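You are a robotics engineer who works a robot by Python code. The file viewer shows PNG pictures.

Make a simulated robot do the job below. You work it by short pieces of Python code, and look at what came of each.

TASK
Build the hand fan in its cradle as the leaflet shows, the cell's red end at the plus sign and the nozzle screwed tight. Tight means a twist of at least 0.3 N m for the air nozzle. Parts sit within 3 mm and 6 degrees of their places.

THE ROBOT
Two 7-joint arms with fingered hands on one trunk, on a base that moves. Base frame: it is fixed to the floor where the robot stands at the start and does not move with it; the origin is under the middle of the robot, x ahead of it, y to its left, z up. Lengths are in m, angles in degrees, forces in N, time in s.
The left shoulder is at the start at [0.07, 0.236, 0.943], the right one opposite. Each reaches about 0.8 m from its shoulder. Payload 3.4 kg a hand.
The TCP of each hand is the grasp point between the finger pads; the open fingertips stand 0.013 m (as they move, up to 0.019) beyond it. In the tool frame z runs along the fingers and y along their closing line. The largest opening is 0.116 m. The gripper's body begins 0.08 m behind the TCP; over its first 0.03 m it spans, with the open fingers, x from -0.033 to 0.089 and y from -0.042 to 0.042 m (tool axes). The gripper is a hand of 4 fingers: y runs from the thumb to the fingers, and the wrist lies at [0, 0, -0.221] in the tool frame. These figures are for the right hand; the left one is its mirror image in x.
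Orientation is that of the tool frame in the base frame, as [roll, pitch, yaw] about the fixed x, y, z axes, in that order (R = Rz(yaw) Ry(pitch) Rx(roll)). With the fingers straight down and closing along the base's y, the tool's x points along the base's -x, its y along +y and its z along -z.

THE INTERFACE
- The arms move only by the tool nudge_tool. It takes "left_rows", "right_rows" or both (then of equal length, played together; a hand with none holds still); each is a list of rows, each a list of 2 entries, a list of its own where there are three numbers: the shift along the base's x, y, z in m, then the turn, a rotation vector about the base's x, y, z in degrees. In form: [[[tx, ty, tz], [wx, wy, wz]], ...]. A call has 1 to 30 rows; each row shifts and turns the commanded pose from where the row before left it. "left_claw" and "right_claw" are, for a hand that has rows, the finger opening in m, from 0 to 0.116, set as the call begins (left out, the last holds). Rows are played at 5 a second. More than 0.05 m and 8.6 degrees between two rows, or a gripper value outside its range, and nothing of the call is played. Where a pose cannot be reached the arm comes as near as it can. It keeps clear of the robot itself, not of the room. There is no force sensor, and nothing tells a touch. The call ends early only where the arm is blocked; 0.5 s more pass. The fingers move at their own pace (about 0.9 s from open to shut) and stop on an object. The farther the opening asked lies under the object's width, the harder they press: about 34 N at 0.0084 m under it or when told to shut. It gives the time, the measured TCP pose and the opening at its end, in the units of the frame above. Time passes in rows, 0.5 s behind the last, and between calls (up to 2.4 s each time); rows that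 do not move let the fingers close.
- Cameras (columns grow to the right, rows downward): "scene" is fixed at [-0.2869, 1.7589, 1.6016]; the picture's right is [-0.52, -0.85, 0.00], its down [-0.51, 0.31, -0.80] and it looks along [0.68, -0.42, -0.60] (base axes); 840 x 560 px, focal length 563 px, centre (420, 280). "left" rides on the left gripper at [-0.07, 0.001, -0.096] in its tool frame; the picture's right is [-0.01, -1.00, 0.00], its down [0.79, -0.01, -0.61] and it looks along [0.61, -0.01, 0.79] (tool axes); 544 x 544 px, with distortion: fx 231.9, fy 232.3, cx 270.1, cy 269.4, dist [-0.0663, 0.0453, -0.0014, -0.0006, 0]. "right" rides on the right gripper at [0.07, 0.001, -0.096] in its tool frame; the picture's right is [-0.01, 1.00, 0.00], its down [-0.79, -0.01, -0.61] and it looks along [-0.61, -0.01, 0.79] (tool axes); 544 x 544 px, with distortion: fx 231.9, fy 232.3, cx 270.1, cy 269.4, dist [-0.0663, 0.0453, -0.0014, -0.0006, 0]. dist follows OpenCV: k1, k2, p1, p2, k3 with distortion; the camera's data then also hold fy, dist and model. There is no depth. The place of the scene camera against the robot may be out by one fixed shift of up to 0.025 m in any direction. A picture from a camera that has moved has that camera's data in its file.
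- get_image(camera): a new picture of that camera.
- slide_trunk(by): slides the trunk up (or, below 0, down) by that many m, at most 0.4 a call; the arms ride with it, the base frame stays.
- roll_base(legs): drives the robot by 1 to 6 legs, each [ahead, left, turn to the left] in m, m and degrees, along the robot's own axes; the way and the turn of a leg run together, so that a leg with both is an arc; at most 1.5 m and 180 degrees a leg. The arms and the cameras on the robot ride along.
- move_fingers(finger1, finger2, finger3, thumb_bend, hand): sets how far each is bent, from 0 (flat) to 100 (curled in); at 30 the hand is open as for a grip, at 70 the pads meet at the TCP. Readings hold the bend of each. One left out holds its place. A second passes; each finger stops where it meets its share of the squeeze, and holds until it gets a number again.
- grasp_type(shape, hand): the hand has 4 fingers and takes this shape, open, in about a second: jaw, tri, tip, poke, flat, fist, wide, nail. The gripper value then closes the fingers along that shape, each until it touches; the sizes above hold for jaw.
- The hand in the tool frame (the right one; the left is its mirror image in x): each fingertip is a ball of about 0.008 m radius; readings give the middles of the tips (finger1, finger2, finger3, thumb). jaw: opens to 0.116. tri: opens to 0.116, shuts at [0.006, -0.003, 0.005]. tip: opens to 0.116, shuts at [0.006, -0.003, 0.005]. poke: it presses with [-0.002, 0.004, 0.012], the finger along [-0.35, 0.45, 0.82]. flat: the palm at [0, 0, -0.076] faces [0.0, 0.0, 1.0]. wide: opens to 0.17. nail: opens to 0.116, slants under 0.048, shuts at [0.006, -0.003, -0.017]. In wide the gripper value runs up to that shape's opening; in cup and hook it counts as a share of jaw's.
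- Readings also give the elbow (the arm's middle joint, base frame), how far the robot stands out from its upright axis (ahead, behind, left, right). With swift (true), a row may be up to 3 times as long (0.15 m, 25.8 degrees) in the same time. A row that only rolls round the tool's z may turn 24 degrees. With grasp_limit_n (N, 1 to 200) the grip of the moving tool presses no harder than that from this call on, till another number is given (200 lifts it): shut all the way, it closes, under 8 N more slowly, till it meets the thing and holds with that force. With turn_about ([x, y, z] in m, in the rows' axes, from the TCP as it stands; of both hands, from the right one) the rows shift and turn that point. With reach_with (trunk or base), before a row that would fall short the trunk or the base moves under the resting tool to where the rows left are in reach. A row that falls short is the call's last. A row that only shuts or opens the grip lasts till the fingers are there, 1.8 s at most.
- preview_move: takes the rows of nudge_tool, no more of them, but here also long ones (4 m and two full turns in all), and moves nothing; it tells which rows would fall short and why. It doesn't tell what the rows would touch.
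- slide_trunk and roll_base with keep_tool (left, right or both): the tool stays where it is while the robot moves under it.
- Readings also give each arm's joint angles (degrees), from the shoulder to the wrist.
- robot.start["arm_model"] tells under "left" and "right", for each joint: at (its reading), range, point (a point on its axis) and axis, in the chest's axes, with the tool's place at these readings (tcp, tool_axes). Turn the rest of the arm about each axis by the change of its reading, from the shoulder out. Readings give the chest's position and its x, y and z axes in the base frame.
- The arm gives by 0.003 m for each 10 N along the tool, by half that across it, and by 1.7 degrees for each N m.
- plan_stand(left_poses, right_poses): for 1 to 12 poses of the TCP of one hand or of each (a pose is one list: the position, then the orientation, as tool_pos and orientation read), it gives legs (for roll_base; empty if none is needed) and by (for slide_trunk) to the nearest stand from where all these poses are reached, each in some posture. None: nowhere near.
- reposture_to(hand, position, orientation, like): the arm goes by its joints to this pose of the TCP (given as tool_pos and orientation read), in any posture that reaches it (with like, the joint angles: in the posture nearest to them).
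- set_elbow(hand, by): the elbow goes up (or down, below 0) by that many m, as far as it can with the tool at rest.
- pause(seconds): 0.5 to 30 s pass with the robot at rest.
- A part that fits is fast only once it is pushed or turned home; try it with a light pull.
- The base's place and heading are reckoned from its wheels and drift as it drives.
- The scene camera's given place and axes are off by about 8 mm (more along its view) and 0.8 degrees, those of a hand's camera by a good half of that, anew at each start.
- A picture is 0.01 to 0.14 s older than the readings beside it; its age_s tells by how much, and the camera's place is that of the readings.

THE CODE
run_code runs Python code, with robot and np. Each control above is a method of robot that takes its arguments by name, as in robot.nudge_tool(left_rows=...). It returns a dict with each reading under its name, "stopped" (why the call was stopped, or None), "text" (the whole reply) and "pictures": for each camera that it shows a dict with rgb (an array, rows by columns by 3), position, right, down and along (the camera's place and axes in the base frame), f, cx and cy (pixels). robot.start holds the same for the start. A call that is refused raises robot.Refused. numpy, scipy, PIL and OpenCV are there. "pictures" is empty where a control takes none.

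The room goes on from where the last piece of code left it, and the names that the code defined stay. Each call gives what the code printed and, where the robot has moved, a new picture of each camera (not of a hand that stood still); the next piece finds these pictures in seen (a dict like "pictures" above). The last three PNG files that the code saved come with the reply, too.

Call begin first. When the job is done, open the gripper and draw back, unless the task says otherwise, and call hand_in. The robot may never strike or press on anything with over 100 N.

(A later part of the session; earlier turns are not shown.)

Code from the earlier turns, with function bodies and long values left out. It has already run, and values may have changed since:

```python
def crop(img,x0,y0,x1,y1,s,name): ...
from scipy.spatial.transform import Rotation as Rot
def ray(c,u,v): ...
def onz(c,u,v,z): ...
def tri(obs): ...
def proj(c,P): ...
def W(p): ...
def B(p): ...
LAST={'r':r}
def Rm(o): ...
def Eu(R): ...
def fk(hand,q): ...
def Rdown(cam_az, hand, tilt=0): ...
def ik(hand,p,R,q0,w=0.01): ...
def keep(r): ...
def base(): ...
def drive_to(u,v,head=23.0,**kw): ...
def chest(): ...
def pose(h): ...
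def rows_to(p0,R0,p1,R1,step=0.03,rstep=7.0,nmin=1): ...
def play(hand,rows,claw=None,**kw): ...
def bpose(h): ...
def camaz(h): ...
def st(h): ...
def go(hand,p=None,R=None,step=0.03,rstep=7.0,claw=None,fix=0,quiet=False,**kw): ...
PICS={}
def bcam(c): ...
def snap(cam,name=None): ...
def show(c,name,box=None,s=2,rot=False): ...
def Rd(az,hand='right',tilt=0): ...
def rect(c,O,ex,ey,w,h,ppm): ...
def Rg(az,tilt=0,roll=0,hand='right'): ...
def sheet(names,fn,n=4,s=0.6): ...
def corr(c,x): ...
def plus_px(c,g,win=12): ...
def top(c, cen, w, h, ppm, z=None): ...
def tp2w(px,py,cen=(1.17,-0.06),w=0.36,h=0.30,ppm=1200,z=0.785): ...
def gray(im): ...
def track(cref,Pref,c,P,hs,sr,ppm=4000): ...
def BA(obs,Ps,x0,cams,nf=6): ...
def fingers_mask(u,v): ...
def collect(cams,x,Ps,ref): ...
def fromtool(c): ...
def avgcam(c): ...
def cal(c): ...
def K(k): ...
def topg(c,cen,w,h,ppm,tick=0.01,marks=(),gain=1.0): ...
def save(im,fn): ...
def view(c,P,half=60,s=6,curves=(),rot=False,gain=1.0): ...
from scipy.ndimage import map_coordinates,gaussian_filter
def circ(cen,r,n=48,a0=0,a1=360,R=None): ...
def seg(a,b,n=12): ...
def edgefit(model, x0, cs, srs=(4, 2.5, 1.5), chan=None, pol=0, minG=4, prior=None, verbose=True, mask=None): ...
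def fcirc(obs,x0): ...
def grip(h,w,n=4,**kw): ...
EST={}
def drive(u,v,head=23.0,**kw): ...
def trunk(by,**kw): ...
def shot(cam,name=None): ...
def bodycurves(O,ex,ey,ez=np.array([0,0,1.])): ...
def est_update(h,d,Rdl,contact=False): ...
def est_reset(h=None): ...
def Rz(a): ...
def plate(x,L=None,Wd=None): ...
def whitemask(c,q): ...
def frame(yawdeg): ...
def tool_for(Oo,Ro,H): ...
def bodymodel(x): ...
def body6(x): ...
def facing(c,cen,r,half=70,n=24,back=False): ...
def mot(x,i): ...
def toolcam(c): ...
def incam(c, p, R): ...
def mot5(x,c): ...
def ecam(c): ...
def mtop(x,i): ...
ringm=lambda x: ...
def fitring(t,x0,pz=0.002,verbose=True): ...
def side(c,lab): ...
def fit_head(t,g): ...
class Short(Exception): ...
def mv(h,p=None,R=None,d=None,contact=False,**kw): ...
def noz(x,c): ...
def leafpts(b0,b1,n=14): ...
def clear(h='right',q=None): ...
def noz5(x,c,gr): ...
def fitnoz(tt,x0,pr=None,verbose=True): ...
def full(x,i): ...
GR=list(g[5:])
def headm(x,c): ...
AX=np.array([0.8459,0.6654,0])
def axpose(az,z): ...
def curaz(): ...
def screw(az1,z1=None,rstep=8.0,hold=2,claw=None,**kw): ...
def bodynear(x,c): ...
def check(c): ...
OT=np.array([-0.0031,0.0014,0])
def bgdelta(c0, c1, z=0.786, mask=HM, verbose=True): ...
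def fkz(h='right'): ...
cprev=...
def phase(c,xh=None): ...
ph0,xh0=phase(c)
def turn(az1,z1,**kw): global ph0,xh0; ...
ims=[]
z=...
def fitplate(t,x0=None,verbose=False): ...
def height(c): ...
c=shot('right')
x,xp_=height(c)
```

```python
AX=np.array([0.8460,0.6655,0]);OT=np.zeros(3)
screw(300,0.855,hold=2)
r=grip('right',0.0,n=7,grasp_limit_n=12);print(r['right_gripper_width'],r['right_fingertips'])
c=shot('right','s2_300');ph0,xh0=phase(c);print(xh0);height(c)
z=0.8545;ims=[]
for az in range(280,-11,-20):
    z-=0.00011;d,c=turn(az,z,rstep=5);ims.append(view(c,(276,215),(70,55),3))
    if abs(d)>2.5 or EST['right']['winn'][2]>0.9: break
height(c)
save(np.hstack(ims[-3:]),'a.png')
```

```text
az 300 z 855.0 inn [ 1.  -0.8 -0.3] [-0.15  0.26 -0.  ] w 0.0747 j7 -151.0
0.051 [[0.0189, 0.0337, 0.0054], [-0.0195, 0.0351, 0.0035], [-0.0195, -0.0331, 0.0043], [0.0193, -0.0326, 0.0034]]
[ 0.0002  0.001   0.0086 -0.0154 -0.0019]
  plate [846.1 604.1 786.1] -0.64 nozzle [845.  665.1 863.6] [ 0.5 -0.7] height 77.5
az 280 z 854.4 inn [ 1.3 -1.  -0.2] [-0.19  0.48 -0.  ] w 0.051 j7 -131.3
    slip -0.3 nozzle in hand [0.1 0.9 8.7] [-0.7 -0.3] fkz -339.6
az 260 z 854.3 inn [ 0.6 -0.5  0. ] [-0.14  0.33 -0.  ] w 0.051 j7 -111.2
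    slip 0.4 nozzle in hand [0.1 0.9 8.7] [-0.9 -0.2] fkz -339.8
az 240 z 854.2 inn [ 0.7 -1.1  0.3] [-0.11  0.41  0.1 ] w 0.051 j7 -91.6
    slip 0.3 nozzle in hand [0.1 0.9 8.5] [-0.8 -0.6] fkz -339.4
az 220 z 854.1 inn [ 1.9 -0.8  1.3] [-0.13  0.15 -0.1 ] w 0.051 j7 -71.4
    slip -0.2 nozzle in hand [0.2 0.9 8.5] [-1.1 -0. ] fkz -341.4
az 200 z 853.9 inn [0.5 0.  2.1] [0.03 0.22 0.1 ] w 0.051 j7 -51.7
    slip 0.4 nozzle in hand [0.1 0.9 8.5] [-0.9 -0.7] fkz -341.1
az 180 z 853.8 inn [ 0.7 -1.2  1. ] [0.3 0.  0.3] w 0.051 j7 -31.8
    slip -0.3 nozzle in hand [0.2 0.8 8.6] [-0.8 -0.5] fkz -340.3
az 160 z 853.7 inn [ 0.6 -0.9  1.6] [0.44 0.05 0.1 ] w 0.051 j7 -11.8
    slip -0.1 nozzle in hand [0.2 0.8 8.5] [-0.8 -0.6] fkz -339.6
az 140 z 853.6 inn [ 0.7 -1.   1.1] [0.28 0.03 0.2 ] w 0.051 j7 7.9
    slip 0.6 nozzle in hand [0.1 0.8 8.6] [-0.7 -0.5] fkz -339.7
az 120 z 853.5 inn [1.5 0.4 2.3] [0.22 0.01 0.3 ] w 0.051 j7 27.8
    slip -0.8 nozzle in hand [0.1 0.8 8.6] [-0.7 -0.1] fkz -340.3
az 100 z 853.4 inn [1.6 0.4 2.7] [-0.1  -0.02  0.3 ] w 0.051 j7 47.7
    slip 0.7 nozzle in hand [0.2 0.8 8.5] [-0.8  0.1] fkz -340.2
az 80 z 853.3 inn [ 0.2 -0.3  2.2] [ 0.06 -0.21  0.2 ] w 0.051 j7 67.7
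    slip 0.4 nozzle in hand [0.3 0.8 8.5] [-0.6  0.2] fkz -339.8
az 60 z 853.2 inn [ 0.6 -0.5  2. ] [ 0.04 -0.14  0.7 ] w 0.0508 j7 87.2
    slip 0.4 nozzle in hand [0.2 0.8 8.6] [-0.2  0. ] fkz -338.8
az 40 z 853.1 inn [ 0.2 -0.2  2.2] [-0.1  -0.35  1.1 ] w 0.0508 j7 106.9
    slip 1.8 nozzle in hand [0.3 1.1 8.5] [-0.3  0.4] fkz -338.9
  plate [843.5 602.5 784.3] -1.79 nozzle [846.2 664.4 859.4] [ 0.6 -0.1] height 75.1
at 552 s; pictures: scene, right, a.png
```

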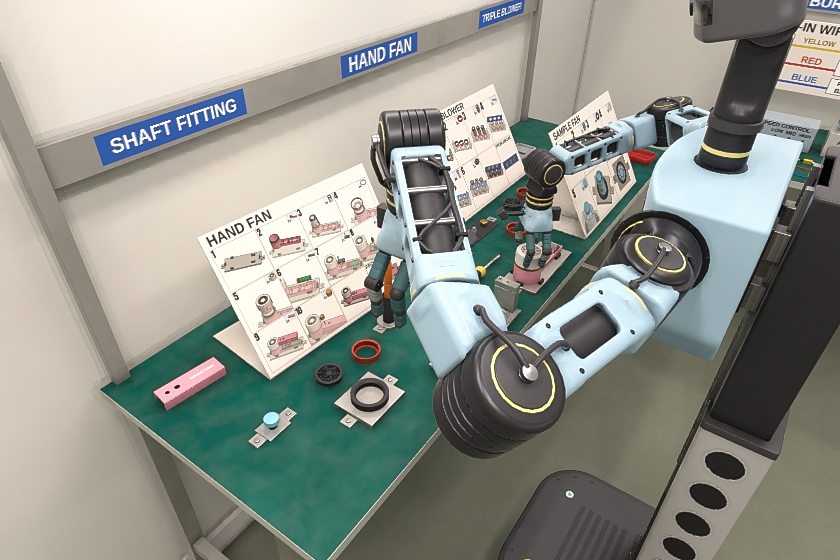

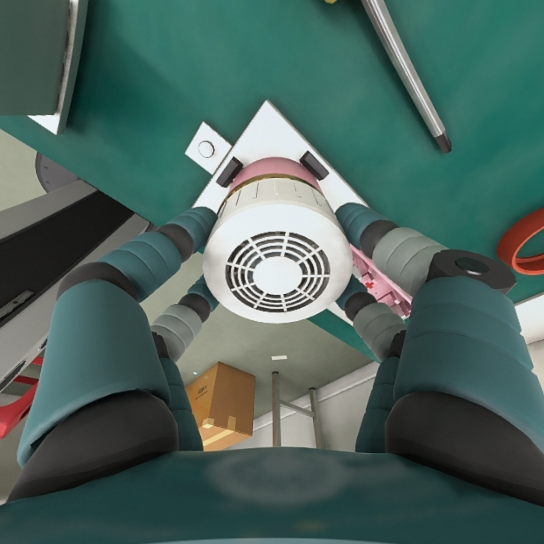

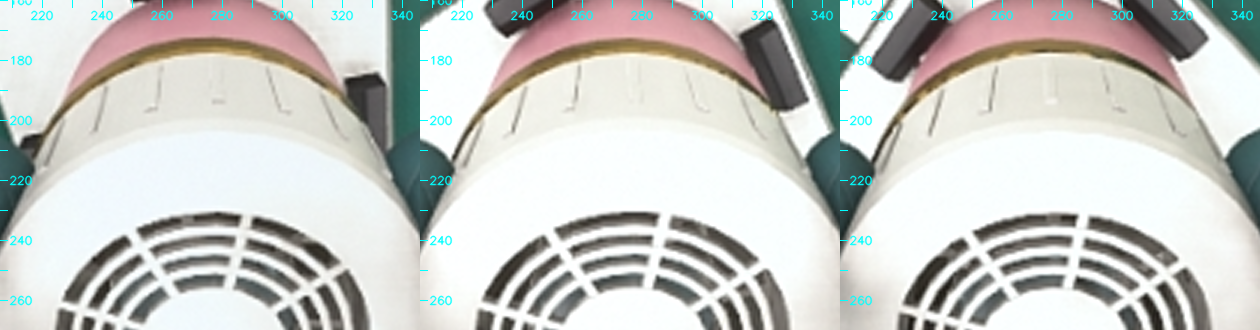

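```python
PICS['s2_40']=c
screw(40,0.8545,claw=0.08,hold=6);c2=shot('right','s2_free');bgdelta(c,c2)
ph,x=phase(c2);print(ph0,ph,x)
screw(180,0.8555,hold=3);c=shot('right','s2_180');c['free']=True;height(c);bgdelta(K('s1_free'),c)
mv('right',d=[0,0,0.05],step=0.015,claw=0.116)
mv('right',[0.847,0.62,0.91],Rd(270));clear()
mv('right',[0.847,0.60,0.868],Rd(270,tilt=42),hold=3);clear();c1=shot('right','ns1')
save(view(c1,[0.846,0.665,0.83],(70,60),8,[facing(c1,AX+[0,0,z],0.0335,70,30) for z in (0.826,0.831)],rot=True),'a.png')
```

```text
az 40 z 854.5 inn [1.2 0.7 2.2] [-0.01 -0.14  0.1 ] w 0.0796 j7 107.7
  bg: d(mm) [-0.71  0.44  7.9 ] dyaw -1.14 n 26 mad 0.20
10.381392367053161 12.402967654700365 [ 0.      0.0009  0.0061 -0.0068 -0.0038]
az 180 z 855.5 inn [ 0.1 -1.3  1.4] [ 0.2  0.3 -0. ] w 0.0796 j7 -31.9
  plate [842.1 603.4 807.8] -0.64 nozzle [845.8 666.1 864. ] [ 1.  -0.3] height 56.2
  bg: d(mm) [-0.31  0.24 14.72] dyaw -0.18 n 19 mad 0.20
right est [846.1 665.5 906.8] az 180.4 inn [0.3 0.2 4.4] [ 0.1  0.3 -0.1] w 0.115 q [84, 65, -96, 122, 82, -82, -32]
right est [846.8 619.8 910.7] az 270.8 inn [-0.4 -0.4  1.6] [-0.4  0.3 -0. ] w 0.115 q [86, 72, -98, 122, 83, -81, -130]
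  clear: upper 279(SF), fore 187(SF), hand 168(SF), cam 126(SF) elbow [0.633 0.408 1.184]
right est [847.1 599.7 867.9] az 272.2 inn [ 0.4 -0.8 -0.2] [ 0.3  0.3 -0.2] w 0.115 q [-4, 53, 2, 99, 95, -88, -173]
  clear: upper 283(SF), fore 38(SF), hand 42(SF), cam 37(SF) elbow [0.54  0.441 1.03 ]
at 566 s; pictures: scene, right, a.png
```

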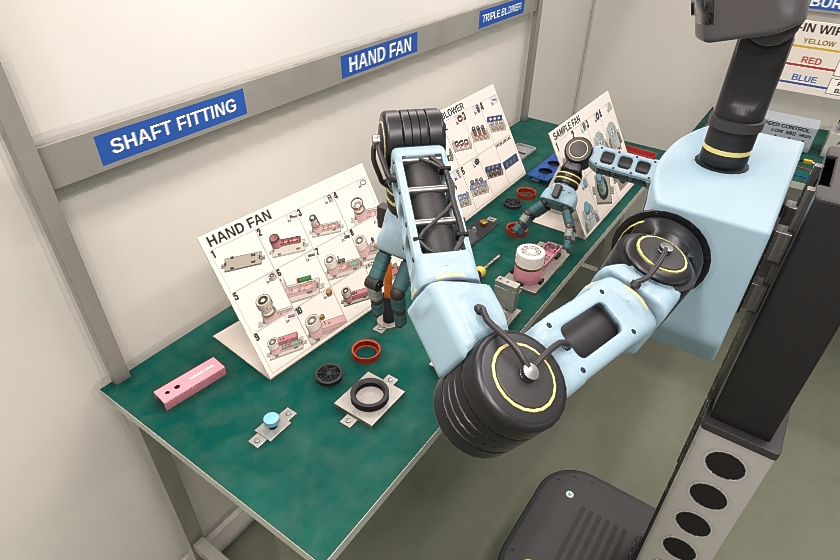

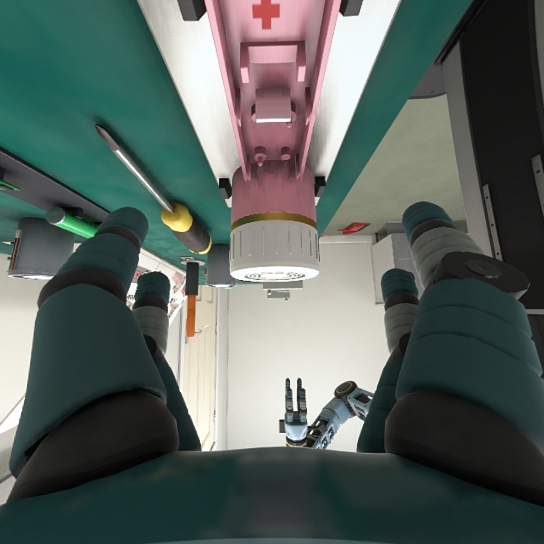

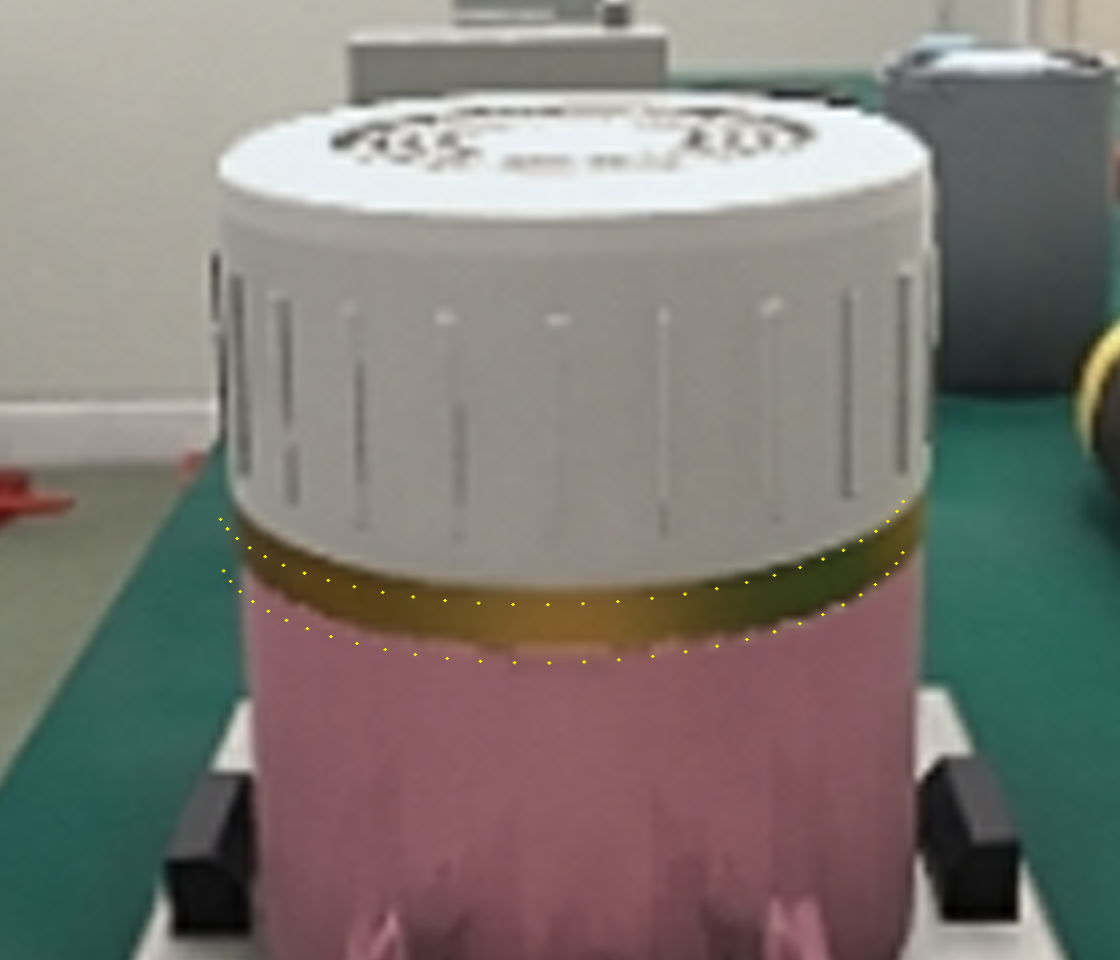

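```python
save(np.hstack([PICS['s1_free']['rgb'],PICS['s2_180']['rgb']]),'a.png');save(np.hstack([PICS['s2_40']['rgb'],PICS['s2_free']['rgb']]),'b.png')
for k in ('s1_free','s2_180','s2_40','s2_free'): print(k,PICS[k]['ep'],PICS[k]['tp'],PICS[k]['position'])
mv('right',[0.847,0.63,0.93],Rd(262,tilt=15));clear()
mv('right',[0.847,0.66,0.93],Rd(230));clear()
r=keep(robot.set_elbow(hand='right',by=0.12));est_reset('right');clear();st('right')
```

```text
s1_free [0.8428 0.664  0.8555] [0.8428 0.6638 0.8554] [0.7747 0.6647 0.9539]
s2_180 [0.846  0.6655 0.8555] [0.8461 0.6642 0.8569] [0.7789 0.6654 0.9538]
s2_40 [0.846  0.6655 0.8531] [0.8462 0.6653 0.8553] [0.8965 0.708  0.9435]
s2_free [0.846  0.6655 0.8545] [0.8472 0.6662 0.8567] [0.9008 0.7088 0.9531]
right est [847.  630.4 930.1] az 266.1 inn [0.1 1.3 0.4] [-0.2 -0.2 -0.2] w 0.115 q [13, 59, -12, 122, 76, -98, -134]
  clear: upper 261(SF), fore 168(SF), hand 163(SF), cam 122(SF) elbow [0.582 0.428 1.06 ]
right est [846.9 659.9 930.5] az 239.9 inn [-0.3 -0.4  1.5] [-0.1 -0.2  0.2] w 0.115 q [37, 55, -39, 124, 68, -107, -89]
  clear: upper 217(SF), fore 200(SF), hand 209(SF), cam 202(SF) elbow [0.642 0.445 1.072]
  clear: upper 260(SF), fore 210(SF), hand 209(SF), cam 201(SF) elbow [0.659 0.421 1.192]
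right B [0.847  0.6594 0.931 ] az 230.4 z [-0.  0. -1.] w 0.115 q [89.0, 66.1, -97.8, 123.3, 84.8, -82.9, -83.2] t 570.2
at 570 s; pictures: scene, right, a.png, b.png
```

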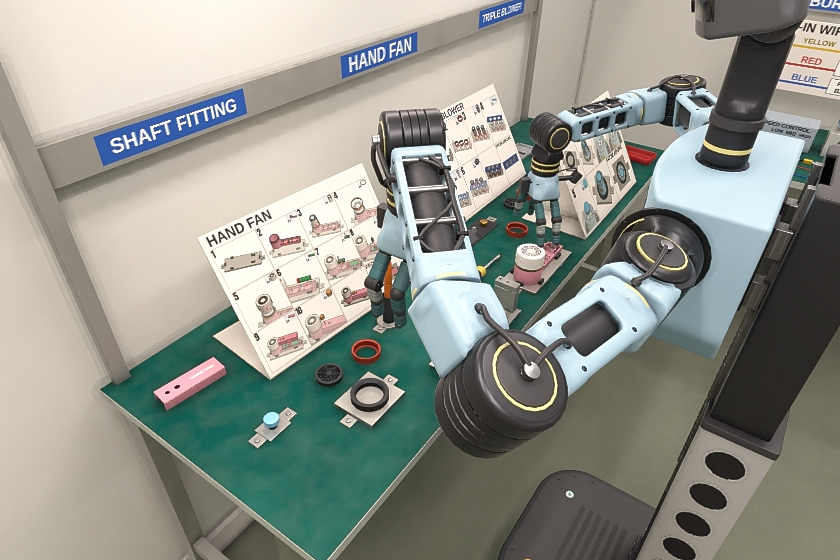

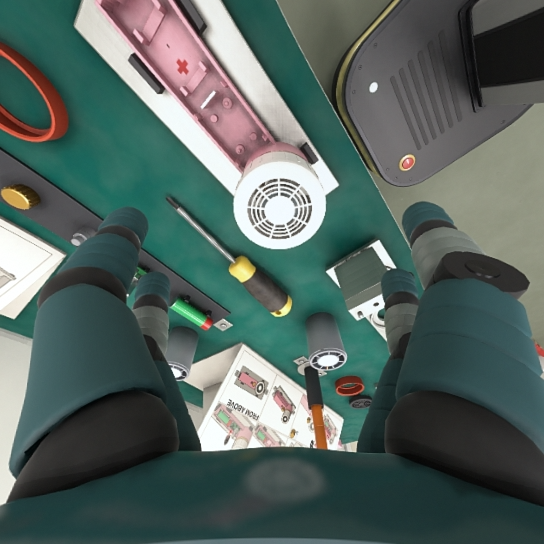

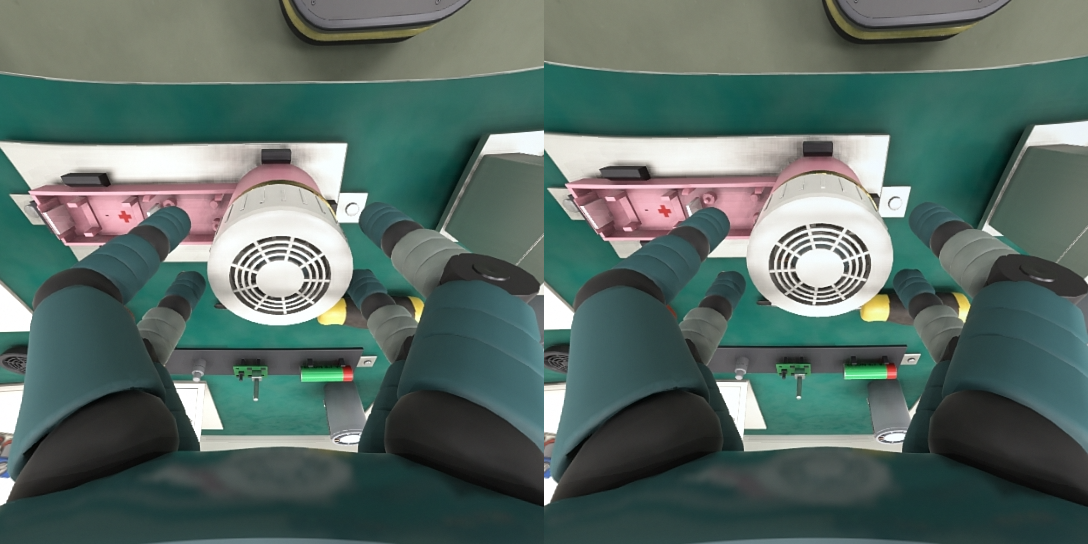

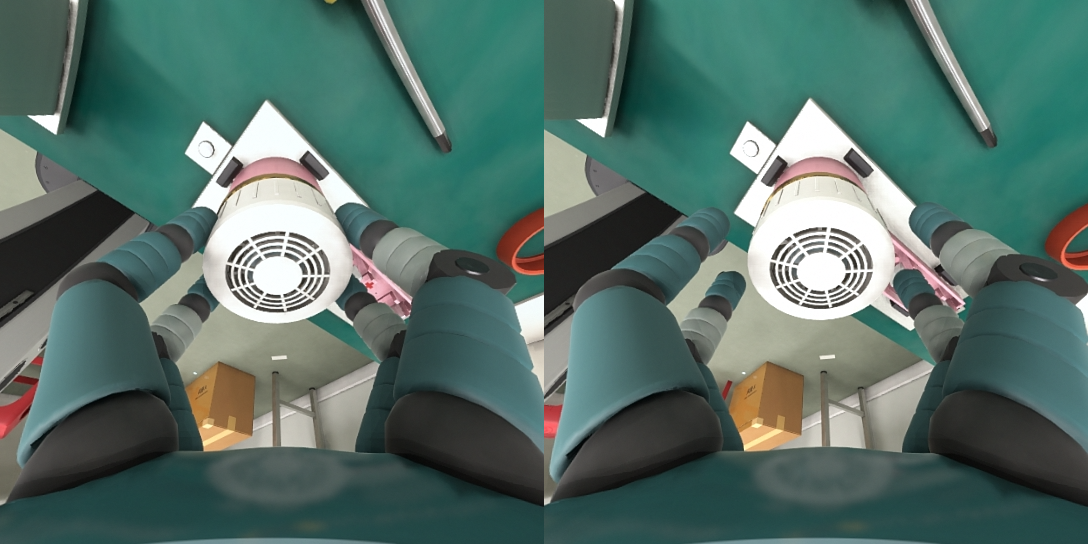

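```python
mv('right',[0.846,0.6655,0.90],Rd(185),claw=0.078)
mv('right',[0.846,0.6655,0.855],step=0.012,hold=3);c=shot('right');c['free']=True;x,xp_=height(c)
AX=np.array([x[0],x[1],0]);screw(185,x[2]-0.0085)
r=grip('right',0.0,n=7,grasp_limit_n=14)
screw(185,hold=3);cref=shot('right');phr,xh0=phase(cref);j0=LAST['r']['right_joint angles'][6]
for k in range(1,9):
    screw(185-k,hold=3);c=shot('right');d=bgdelta(cref,c,verbose=False);ph,xh0=phase(c,xh0);sl=(ph-phr+20)%40-20
    print('   cmd %d lag %.2f torque %.2f  finger slip %.2f  nozzle moved %.2f  j7 lag %.1f'%(k,d[3],d[3]/1.7,sl,k-d[3]-sl,k-(LAST['r']['right_joint angles'][6]-j0)))
    if k-d[3]-sl>2.5 or d[3]>1.3: break
```

```text
right est [846.1 666.2 900.2] az 184.9 inn [0.2 1.4 0.4] [ 0.1 -0.1 -0.2] w 0.0781 q [86, 64, -100, 122, 81, -79, -36]
right est [845.4 665.4 854.9] az 184.9 inn [-1.7 -0.3 -0.2] [-0.1  0.1  0.1] w 0.0781 q [80, 62, -102, 119, 75, -74, -36]
  plate [846.2 602.2 787.9] -0.80 nozzle [846.4 664.9 863.1] [-0.1 -0.1] height 75.2
az 185 z 854.6 inn [ 1.4 -0.5 -0.4] [0.1  0.01 0.  ] w 0.0781 j7 -36.2
az 185 z 854.6 inn [ 1.4 -0.7 -0.8] [0.1  0.01 0.  ] w 0.0511 j7 -36.3
az 184 z 854.6 inn [ 1.2 -0.4 -0.9] [0.  0.  0.3] w 0.0511 j7 -35.5
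   cmd 1 lag 0.36 torque 0.21  finger slip 0.74  nozzle moved -0.10  j7 lag 0.2
az 183 z 854.6 inn [0.4 0.4 0.1] [ 0.11 -0.19  0.3 ] w 0.0512 j7 -34.5
   cmd 2 lag 0.44 torque 0.26  finger slip 1.11  nozzle moved 0.45  j7 lag 0.2
az 182 z 854.6 inn [0.4 0.4 0.1] [ 0.01 -0.2   0.8 ] w 0.0512 j7 -33.8
   cmd 3 lag 0.76 torque 0.45  finger slip 1.59  nozzle moved 0.65  j7 lag 0.5
az 181 z 854.6 inn [0.4 0.5 0.1] [ 0.11 -0.4   1.2 ] w 0.0513 j7 -33.4
   cmd 4 lag 1.47 torque 0.86  finger slip 1.92  nozzle moved 0.61  j7 lag 1.1
at 581 s; pictures: scene, right
```

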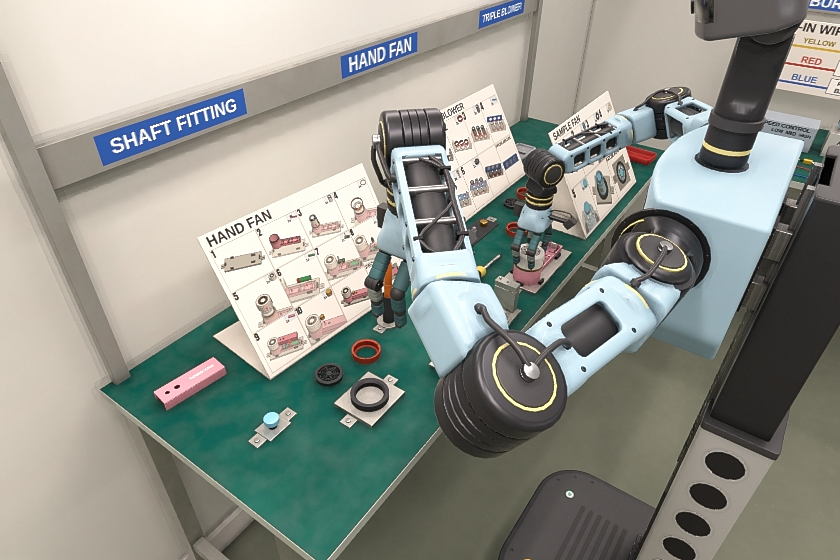

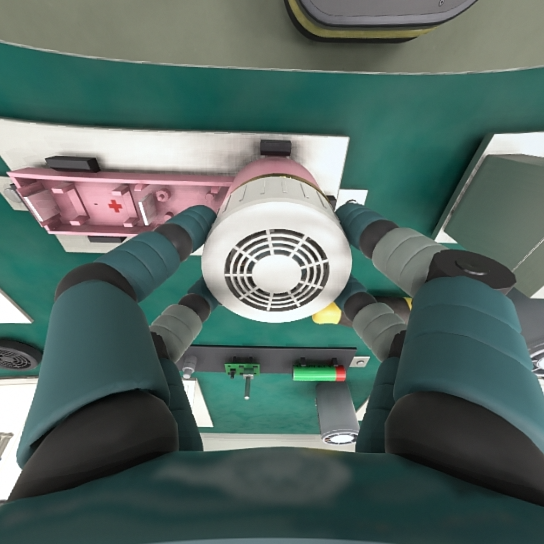

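```python
screw(183.5,hold=1)
grip('right',0.08,n=6,grasp_limit_n=200)
est_reset('right')
mv('right',d=[0,0,0.06],step=0.015)
mv('right',[0.90,0.68,0.97],Rd(180),claw=0.116)
drive(0.56,0.90)
mv('right',[1.04,0.69,0.88],Rd(180),hold=3);clear();k1=shot('right','k1')
mv('right',[1.05,0.56,0.88],Rd(180),hold=3);clear();k2=shot('right','k2')
mv('right',[1.00,0.61,0.84],Rd(180,tilt=20),hold=3);clear();k3=shot('right','k3')
save(np.vstack([topg(c,[1.06,0.63,0.79],0.32,0.09,4400) for c in (k1,k2,k3)]),'a.png')
```

```text
az 184 z 854.6 inn [0.9 0.2 0.6] [-0.08 -0.31  0.1 ] w 0.0513 j7 -34.6
right est [846.3 665.4 913.7] az 183.3 inn [-0.1 -0.6  0.7] [ 0.  -0.1 -0. ] w 0.079 q [88, 65, -100, 123, 83, -81, -35]
right est [900.  680.2 970.1] az 180.1 inn [-0.1  0.5  0.3] [-0.1  0.2  0.1] w 0.1149 q [93, 56, -94, 111, 91, -88, -36]
base [0.5619 0.8999 0.    ] 22.7
right est [1040.1  690.5  880. ] az 180.0 inn [0.3 1.  0. ] [-0.1  0.3  0.1] w 0.1149 q [83, 48, -97, 98, 83, -78, -40]
  clear: upper 118(SF), fore 118(SF), hand 142(HF), cam 219(HF) elbow [0.83  0.479 1.166]
right est [1050.1  559.8  879.4] az 180.0 inn [ 0.2 -0.6 -1.3] [-0.   0.3  0.2] w 0.1149 q [82, 62, -96, 92, 86, -77, -60]
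  clear: upper 149(SF), fore 76(SF), hand 92(TB), cam 129(SF) elbow [0.779 0.437 1.173]
right est [1000.1  609.9  839.2] az 179.8 inn [ 0.4 -0.3 -2.3] [ 0.3 -0.2 -0.2] w 0.1149 q [73, 74, -101, 121, 53, -57, -31]
  clear: upper 189(SF), fore 111(SF), hand 142(TB), cam 173(SF) elbow [0.723 0.41  1.162]
at 594 s; pictures: scene, right, left, a.png
```

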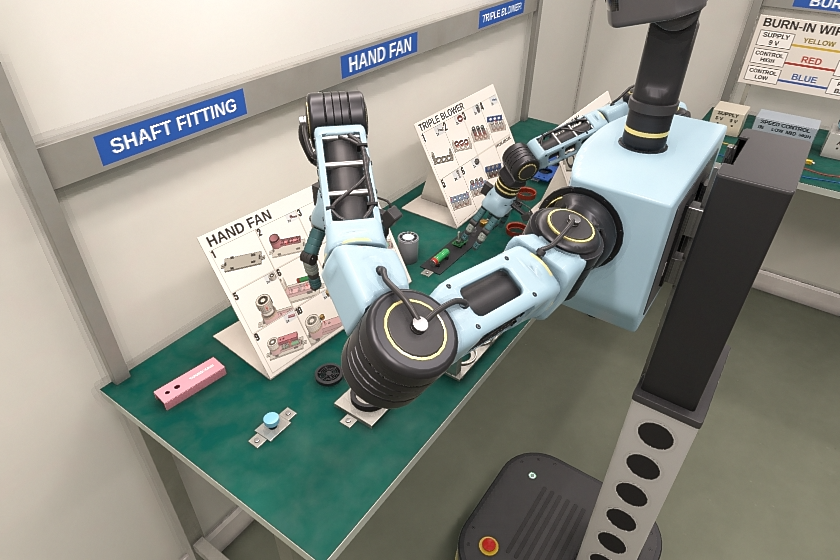

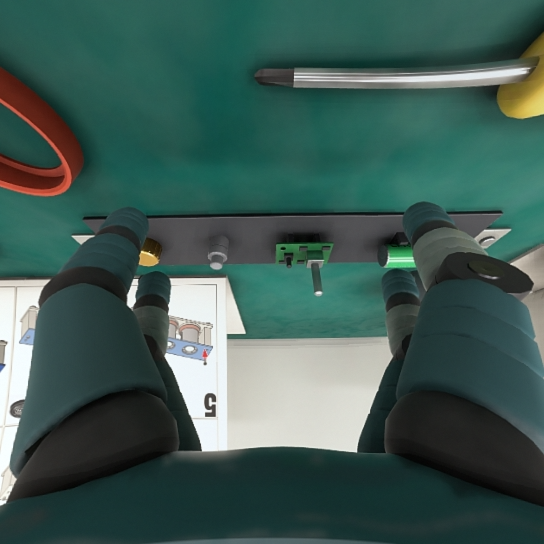

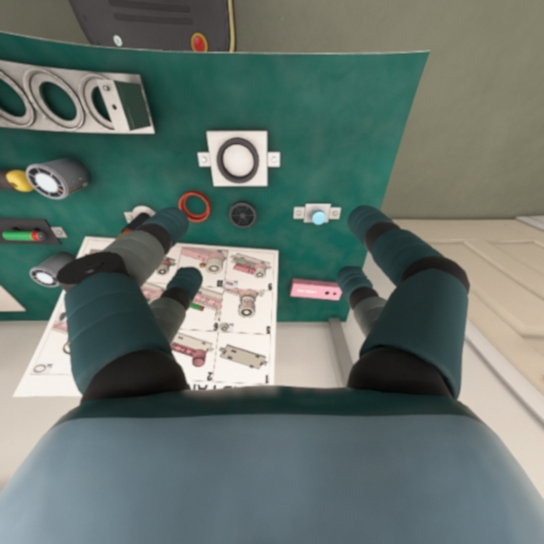

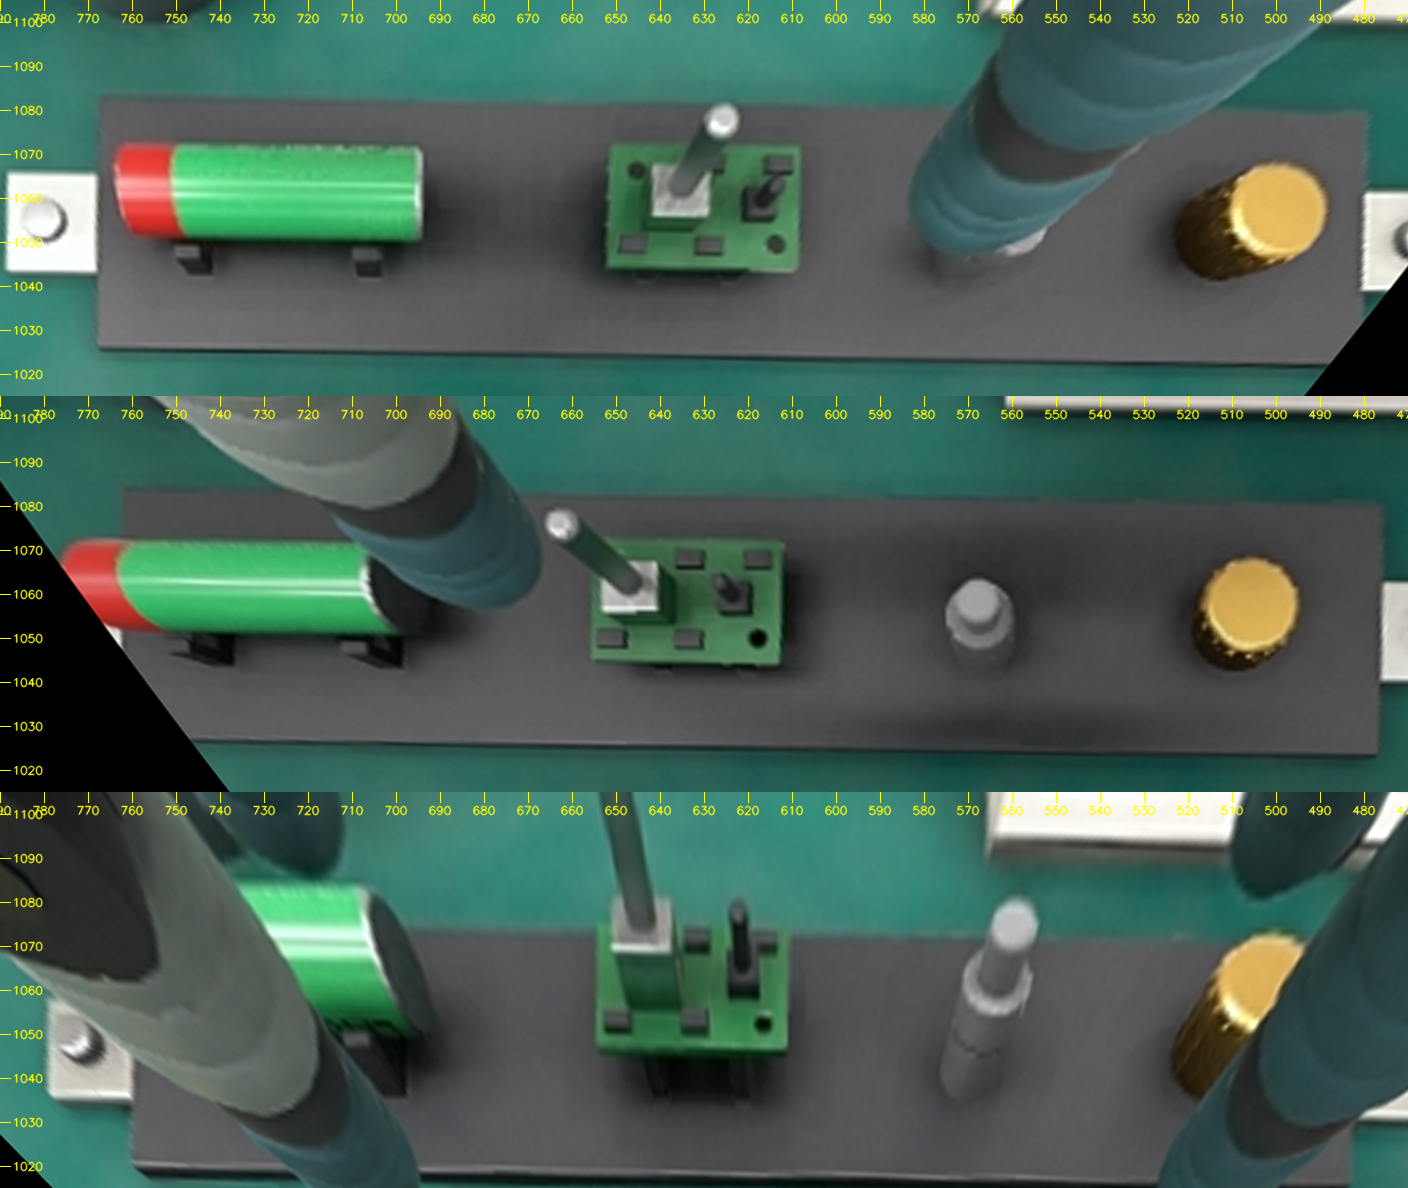

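```python
mv('right',[1.03,0.66,0.90],Rd(200),claw=0.09)
mv('right',[1.055,0.72,0.87],Rd(270),hold=3);clear();k4=shot('right','k4')
mv('right',[1.055,0.63,0.875],Rd(270),hold=3);clear();k5=shot('right','k5')
mv('right',[1.04,0.68,0.89],Rd(180))
mv('right',[1.055,0.70,0.875],Rd(90),hold=3);clear();k6=shot('right','k6')
mv('right',[1.055,0.62,0.875],Rd(90),hold=3);clear();k7=shot('right','k7')
mv('right',[1.01,0.725,0.84],Rd(180,tilt=20),hold=3);clear();k8=shot('right','k8')
C=[1.055,0.727,0.80]
save(np.vstack([np.hstack([view(k4,C,(60,80),4),view(k6,C,(60,80),4)]),np.hstack([view(k8,C,(60,50),4),view(k1,C,(60,50),4)])]),'a.png')
```

```text
right est [1030.6  660.1  900.2] az 200.2 inn [1.9 0.4 0.7] [-0.4  0.1  0.4] w 0.0904 q [88, 55, -100, 103, 86, -80, -62]
right est [1054.8  720.5  870.3] az 270.1 inn [-0.5  1.1  0.8] [-0.   0.2  0.1] w 0.0907 q [86, 42, -101, 94, 86, -76, -128]
  clear: upper 117(SF), fore 125(SF), hand 109(HF), cam 140(TB) elbow [0.851 0.503 1.168]
right est [1055.2  630.1  874.7] az 270.0 inn [ 0.4  0.2 -0.9] [0.1 0.2 0. ] w 0.0907 q [85, 54, -100, 94, 86, -76, -140]
  clear: upper 127(SF), fore 100(SF), hand 100(TB), cam 119(TB) elbow [0.812 0.459 1.17 ]
right est [1040.2  680.   890.9] az 180.0 inn [ 0.4 -0.1  1.9] [-0.4  0.2  0. ] w 0.0907 q [84, 50, -97, 99, 84, -80, -40]
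right est [1054.7  700.5  875.2] az 90.0 inn [-0.6  1.   0.5] [-0.2  0.1 -0. ] w 0.0907 q [80, 45, -94, 94, 82, -79, 50]
  clear: upper 113(SF), fore 117(SF), hand 127(HF), cam 107(HF) elbow [0.839 0.491 1.158]
right est [1054.7  619.6  874.6] az 90.0 inn [-0.9 -1.1 -1. ] [-0.2  0.1  0.1] w 0.0907 q [79, 56, -93, 94, 83, -79, 39]
  clear: upper 127(SF), fore 96(SF), hand 98(TB), cam 160(HF) elbow [0.804 0.456 1.161]
right est [1010.3  725.   839.9] az 180.1 inn [ 0.5  0.1 -0.1] [ 0.4 -0.2  0.3] w 0.0907 q [81, 53, -109, 120, 50, -65, -11]
  clear: upper 120(SF), fore 124(SF), hand 139(HF), cam 217(HF) elbow [0.813 0.463 1.158]
at 610 s; pictures: scene, right, a.png
```

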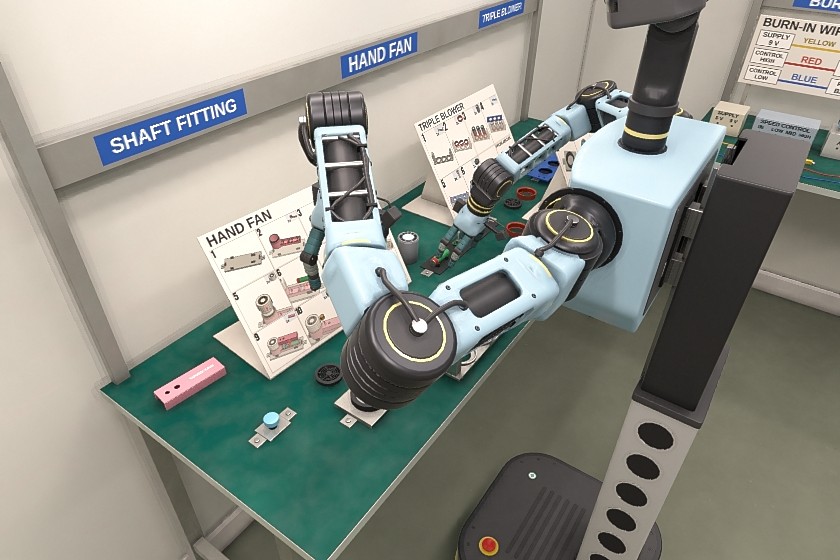

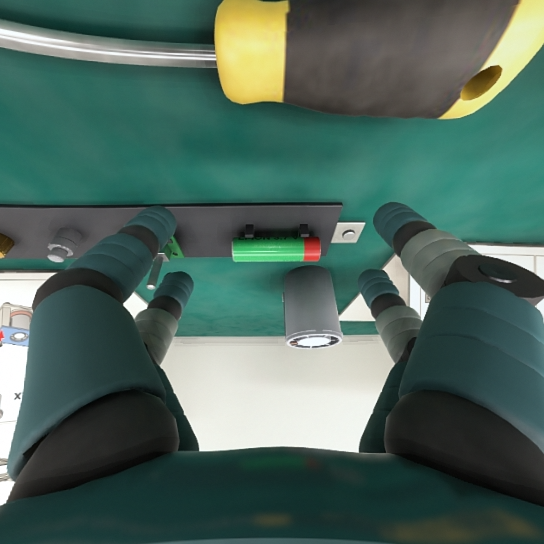

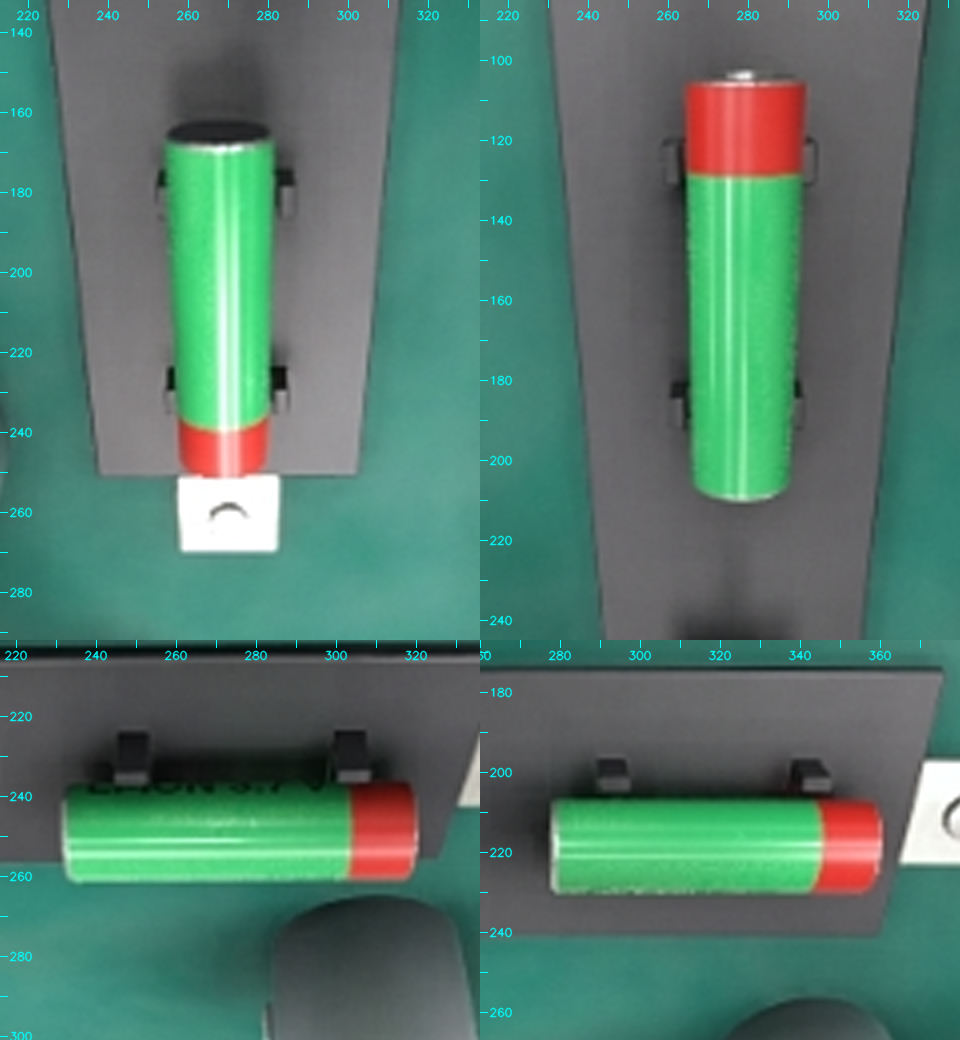

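```python
def cyl(c,cen,ax,r,L,ends=True):
    ax=np.array(ax,float);ax/=np.linalg.norm(ax);d=c['position']-cen;dp=d-ax*(d@ax);D=np.linalg.norm(dp);e1=dp/D;e2=np.cross(ax,e1)
    ca=r/D;sa=np.sqrt(1-ca*ca);out=[]
    for s in(1,-1):
        o=r*(ca*e1+s*sa*e2);out.append(seg(cen+o-ax*L/2,cen+o+ax*L/2,20))
    if ends:
        for s in(1,-1):
            a=np.radians(np.linspace(-60,60,12));out.append(cen+s*ax*L/2+r*(np.cos(a)[:,None]*e1+np.sin(a)[:,None]*e2))
    return out
def cellm(x,c): 
    ax=np.array([-np.sin(x[3]),np.cos(x[3]),0]);cu=cyl(c,x[:3],ax,x[4],x[5]);a=cyl(c,x[:3]+ax*x[6],ax,x[4],0.0)[2];return cu+[a]
ks=[k1,k4,k6,k8]
p,e=tri([(k1,319,218.5),(k8,276,249),(k4,268.5,212),(k6,279,163)]);print(p,e)
xc=edgefit(lambda x,i:cellm(x,ks[i]),[1.0555,0.726,0.803,-0.01,0.009,0.064,0.02],ks,srs=(5,3,2,1.5),minG=8)
save(np.hstack([view(c,xc[:3],(45,65),4,cellm(xc,c)) for c in ks]),'a.png')
print('posts',tri([(k1,293,201.5),(k8,249,235),(k4,284.5,183.5)]),tri([(k1,343,201.5),(k8,304,234.5),(k4,283,232)]))
save(np.hstack([view(K('g0'),(272,60),(70,60),5),view(K('b2'),(100,150),(70,60),5)]),'b.png')
save(np.hstack([view(K('s1_0'),(470,215),(70,60),5),view(K('rg10'),(75,215),(70,60),5)]),'c.png')
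```

```text
[1.0584 0.7275 0.7961] [0.00020301875770789823, 0.0007552548037923077, 0.0008681851188803322, 0.0004974970904321096]
fit [ 1.0585  0.7273  0.7958 -0.0152  0.009   0.0653  0.0191] n 237 mad 0.14
posts (array([1.0459, 0.7075, 0.7923]), [0.0013441459721391133, 0.00012137240700209266, 0.001236864266578689]) (array([1.0465, 0.7468, 0.7921]), [0.0011277553115313253, 0.0001230027404493303, 0.0010081486014560373])
at 610 s; pictures: a.png, b.png, c.png
```

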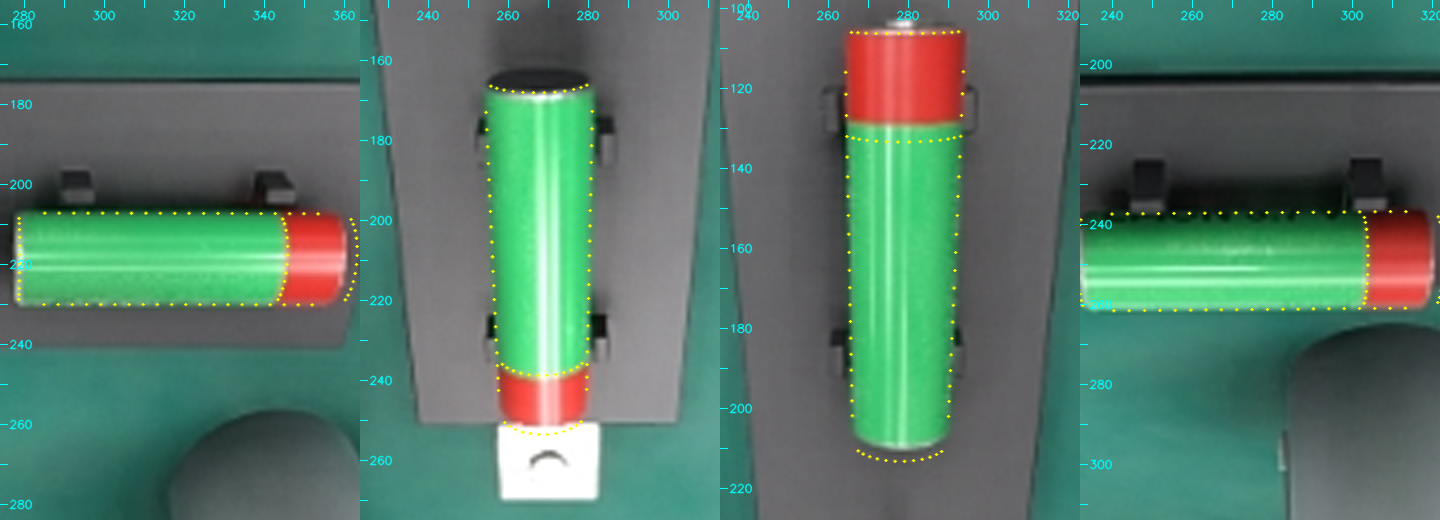

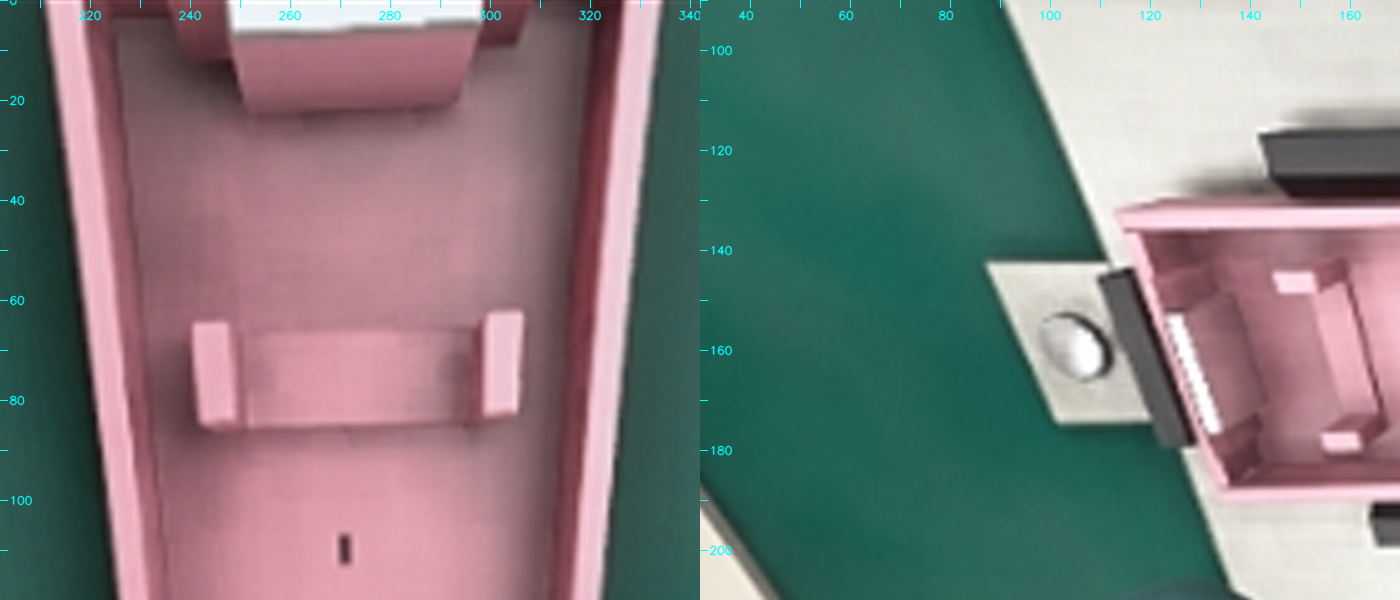

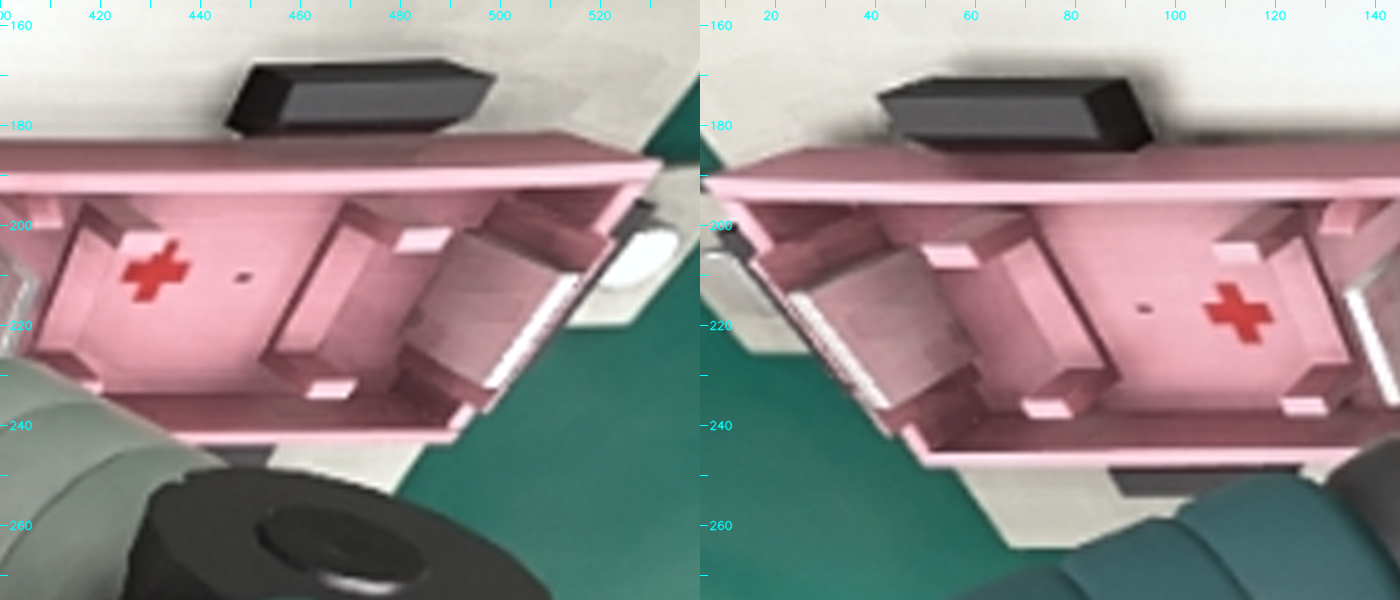

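```python
mv('right',[0.98,0.66,0.92],Rd(180))
mv('right',[0.875,0.565,0.90],Rd(180))
mv('right',[0.875,0.555,0.85],Rd(180),hold=3);clear();q1=shot('right','q1')
mv('right',[0.86,0.565,0.89],Rd(225))
mv('right',[0.845,0.575,0.86],Rd(270),hold=3);clear();q2=shot('right','q2')
mv('right',[0.86,0.56,0.90],Rd(180))
mv('right',[0.845,0.53,0.875],Rd(90),hold=3);clear();q3=shot('right','q3')
save(np.vstack([topg(c,[0.845,0.575,0.788+0.0183],0.15,0.048,9400,tick=0.005) for c in (q1,q2,q3)]),'a.png')
```

```text
right est [979.2 660.4 919.9] az 180.0 inn [-2.   0.9 -0.2] [ 0.2 -0.1  0.1] w 0.0907 q [91, 63, -101, 117, 86, -80, -36]
right est [875.1 564.5 900.2] az 180.0 inn [ 0.3 -1.2  0.5] [0.1 0.  0.1] w 0.0907 q [87, 95, -104, 135, 78, -78, -50]
right est [875.  555.1 849.6] az 180.0 inn [-0.   0.5 -1.1] [-0.   0.2  0.2] w 0.0907 q [81, 92, -108, 130, 72, -70, -49]
  clear: upper 271(SF), fore 109(SF), hand 95(SF), cam 141(SF) elbow [0.642 0.391 1.186]
right est [860.5 565.2 890.4] az 224.9 inn [1.4 0.5 1.2] [-0.1  0.1 -0.2] w 0.0907 q [82, 97, -101, 137, 77, -77, -94]
right est [845.  574.8 860. ] az 270.0 inn [ 0.  -0.5  0.1] [-0.1  0.1 -0.1] w 0.0907 q [75, 96, -102, 139, 71, -72, -135]
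  clear: upper 288(SF), fore 142(SF), hand 118(SF), cam 75(SF) elbow [0.622 0.39  1.186]
right est [859.9 560.3 900.5] az 180.1 inn [-0.3  0.7  1. ] [0.1 0.  0.2] w 0.0907 q [77, 99, -93, 138, 80, -78, -50]
right est [845.  529.7 874.5] az 90.0 inn [-0.  -0.7 -1.1] [0.1 0.3 0. ] w 0.0907 q [74, 104, -96, 136, 77, -73, 33]
  clear: upper 314(SF), fore 109(SF), hand 76(SF), cam 173(SF) elbow [0.59  0.392 1.192]
at 624 s; pictures: scene, right, a.png
```

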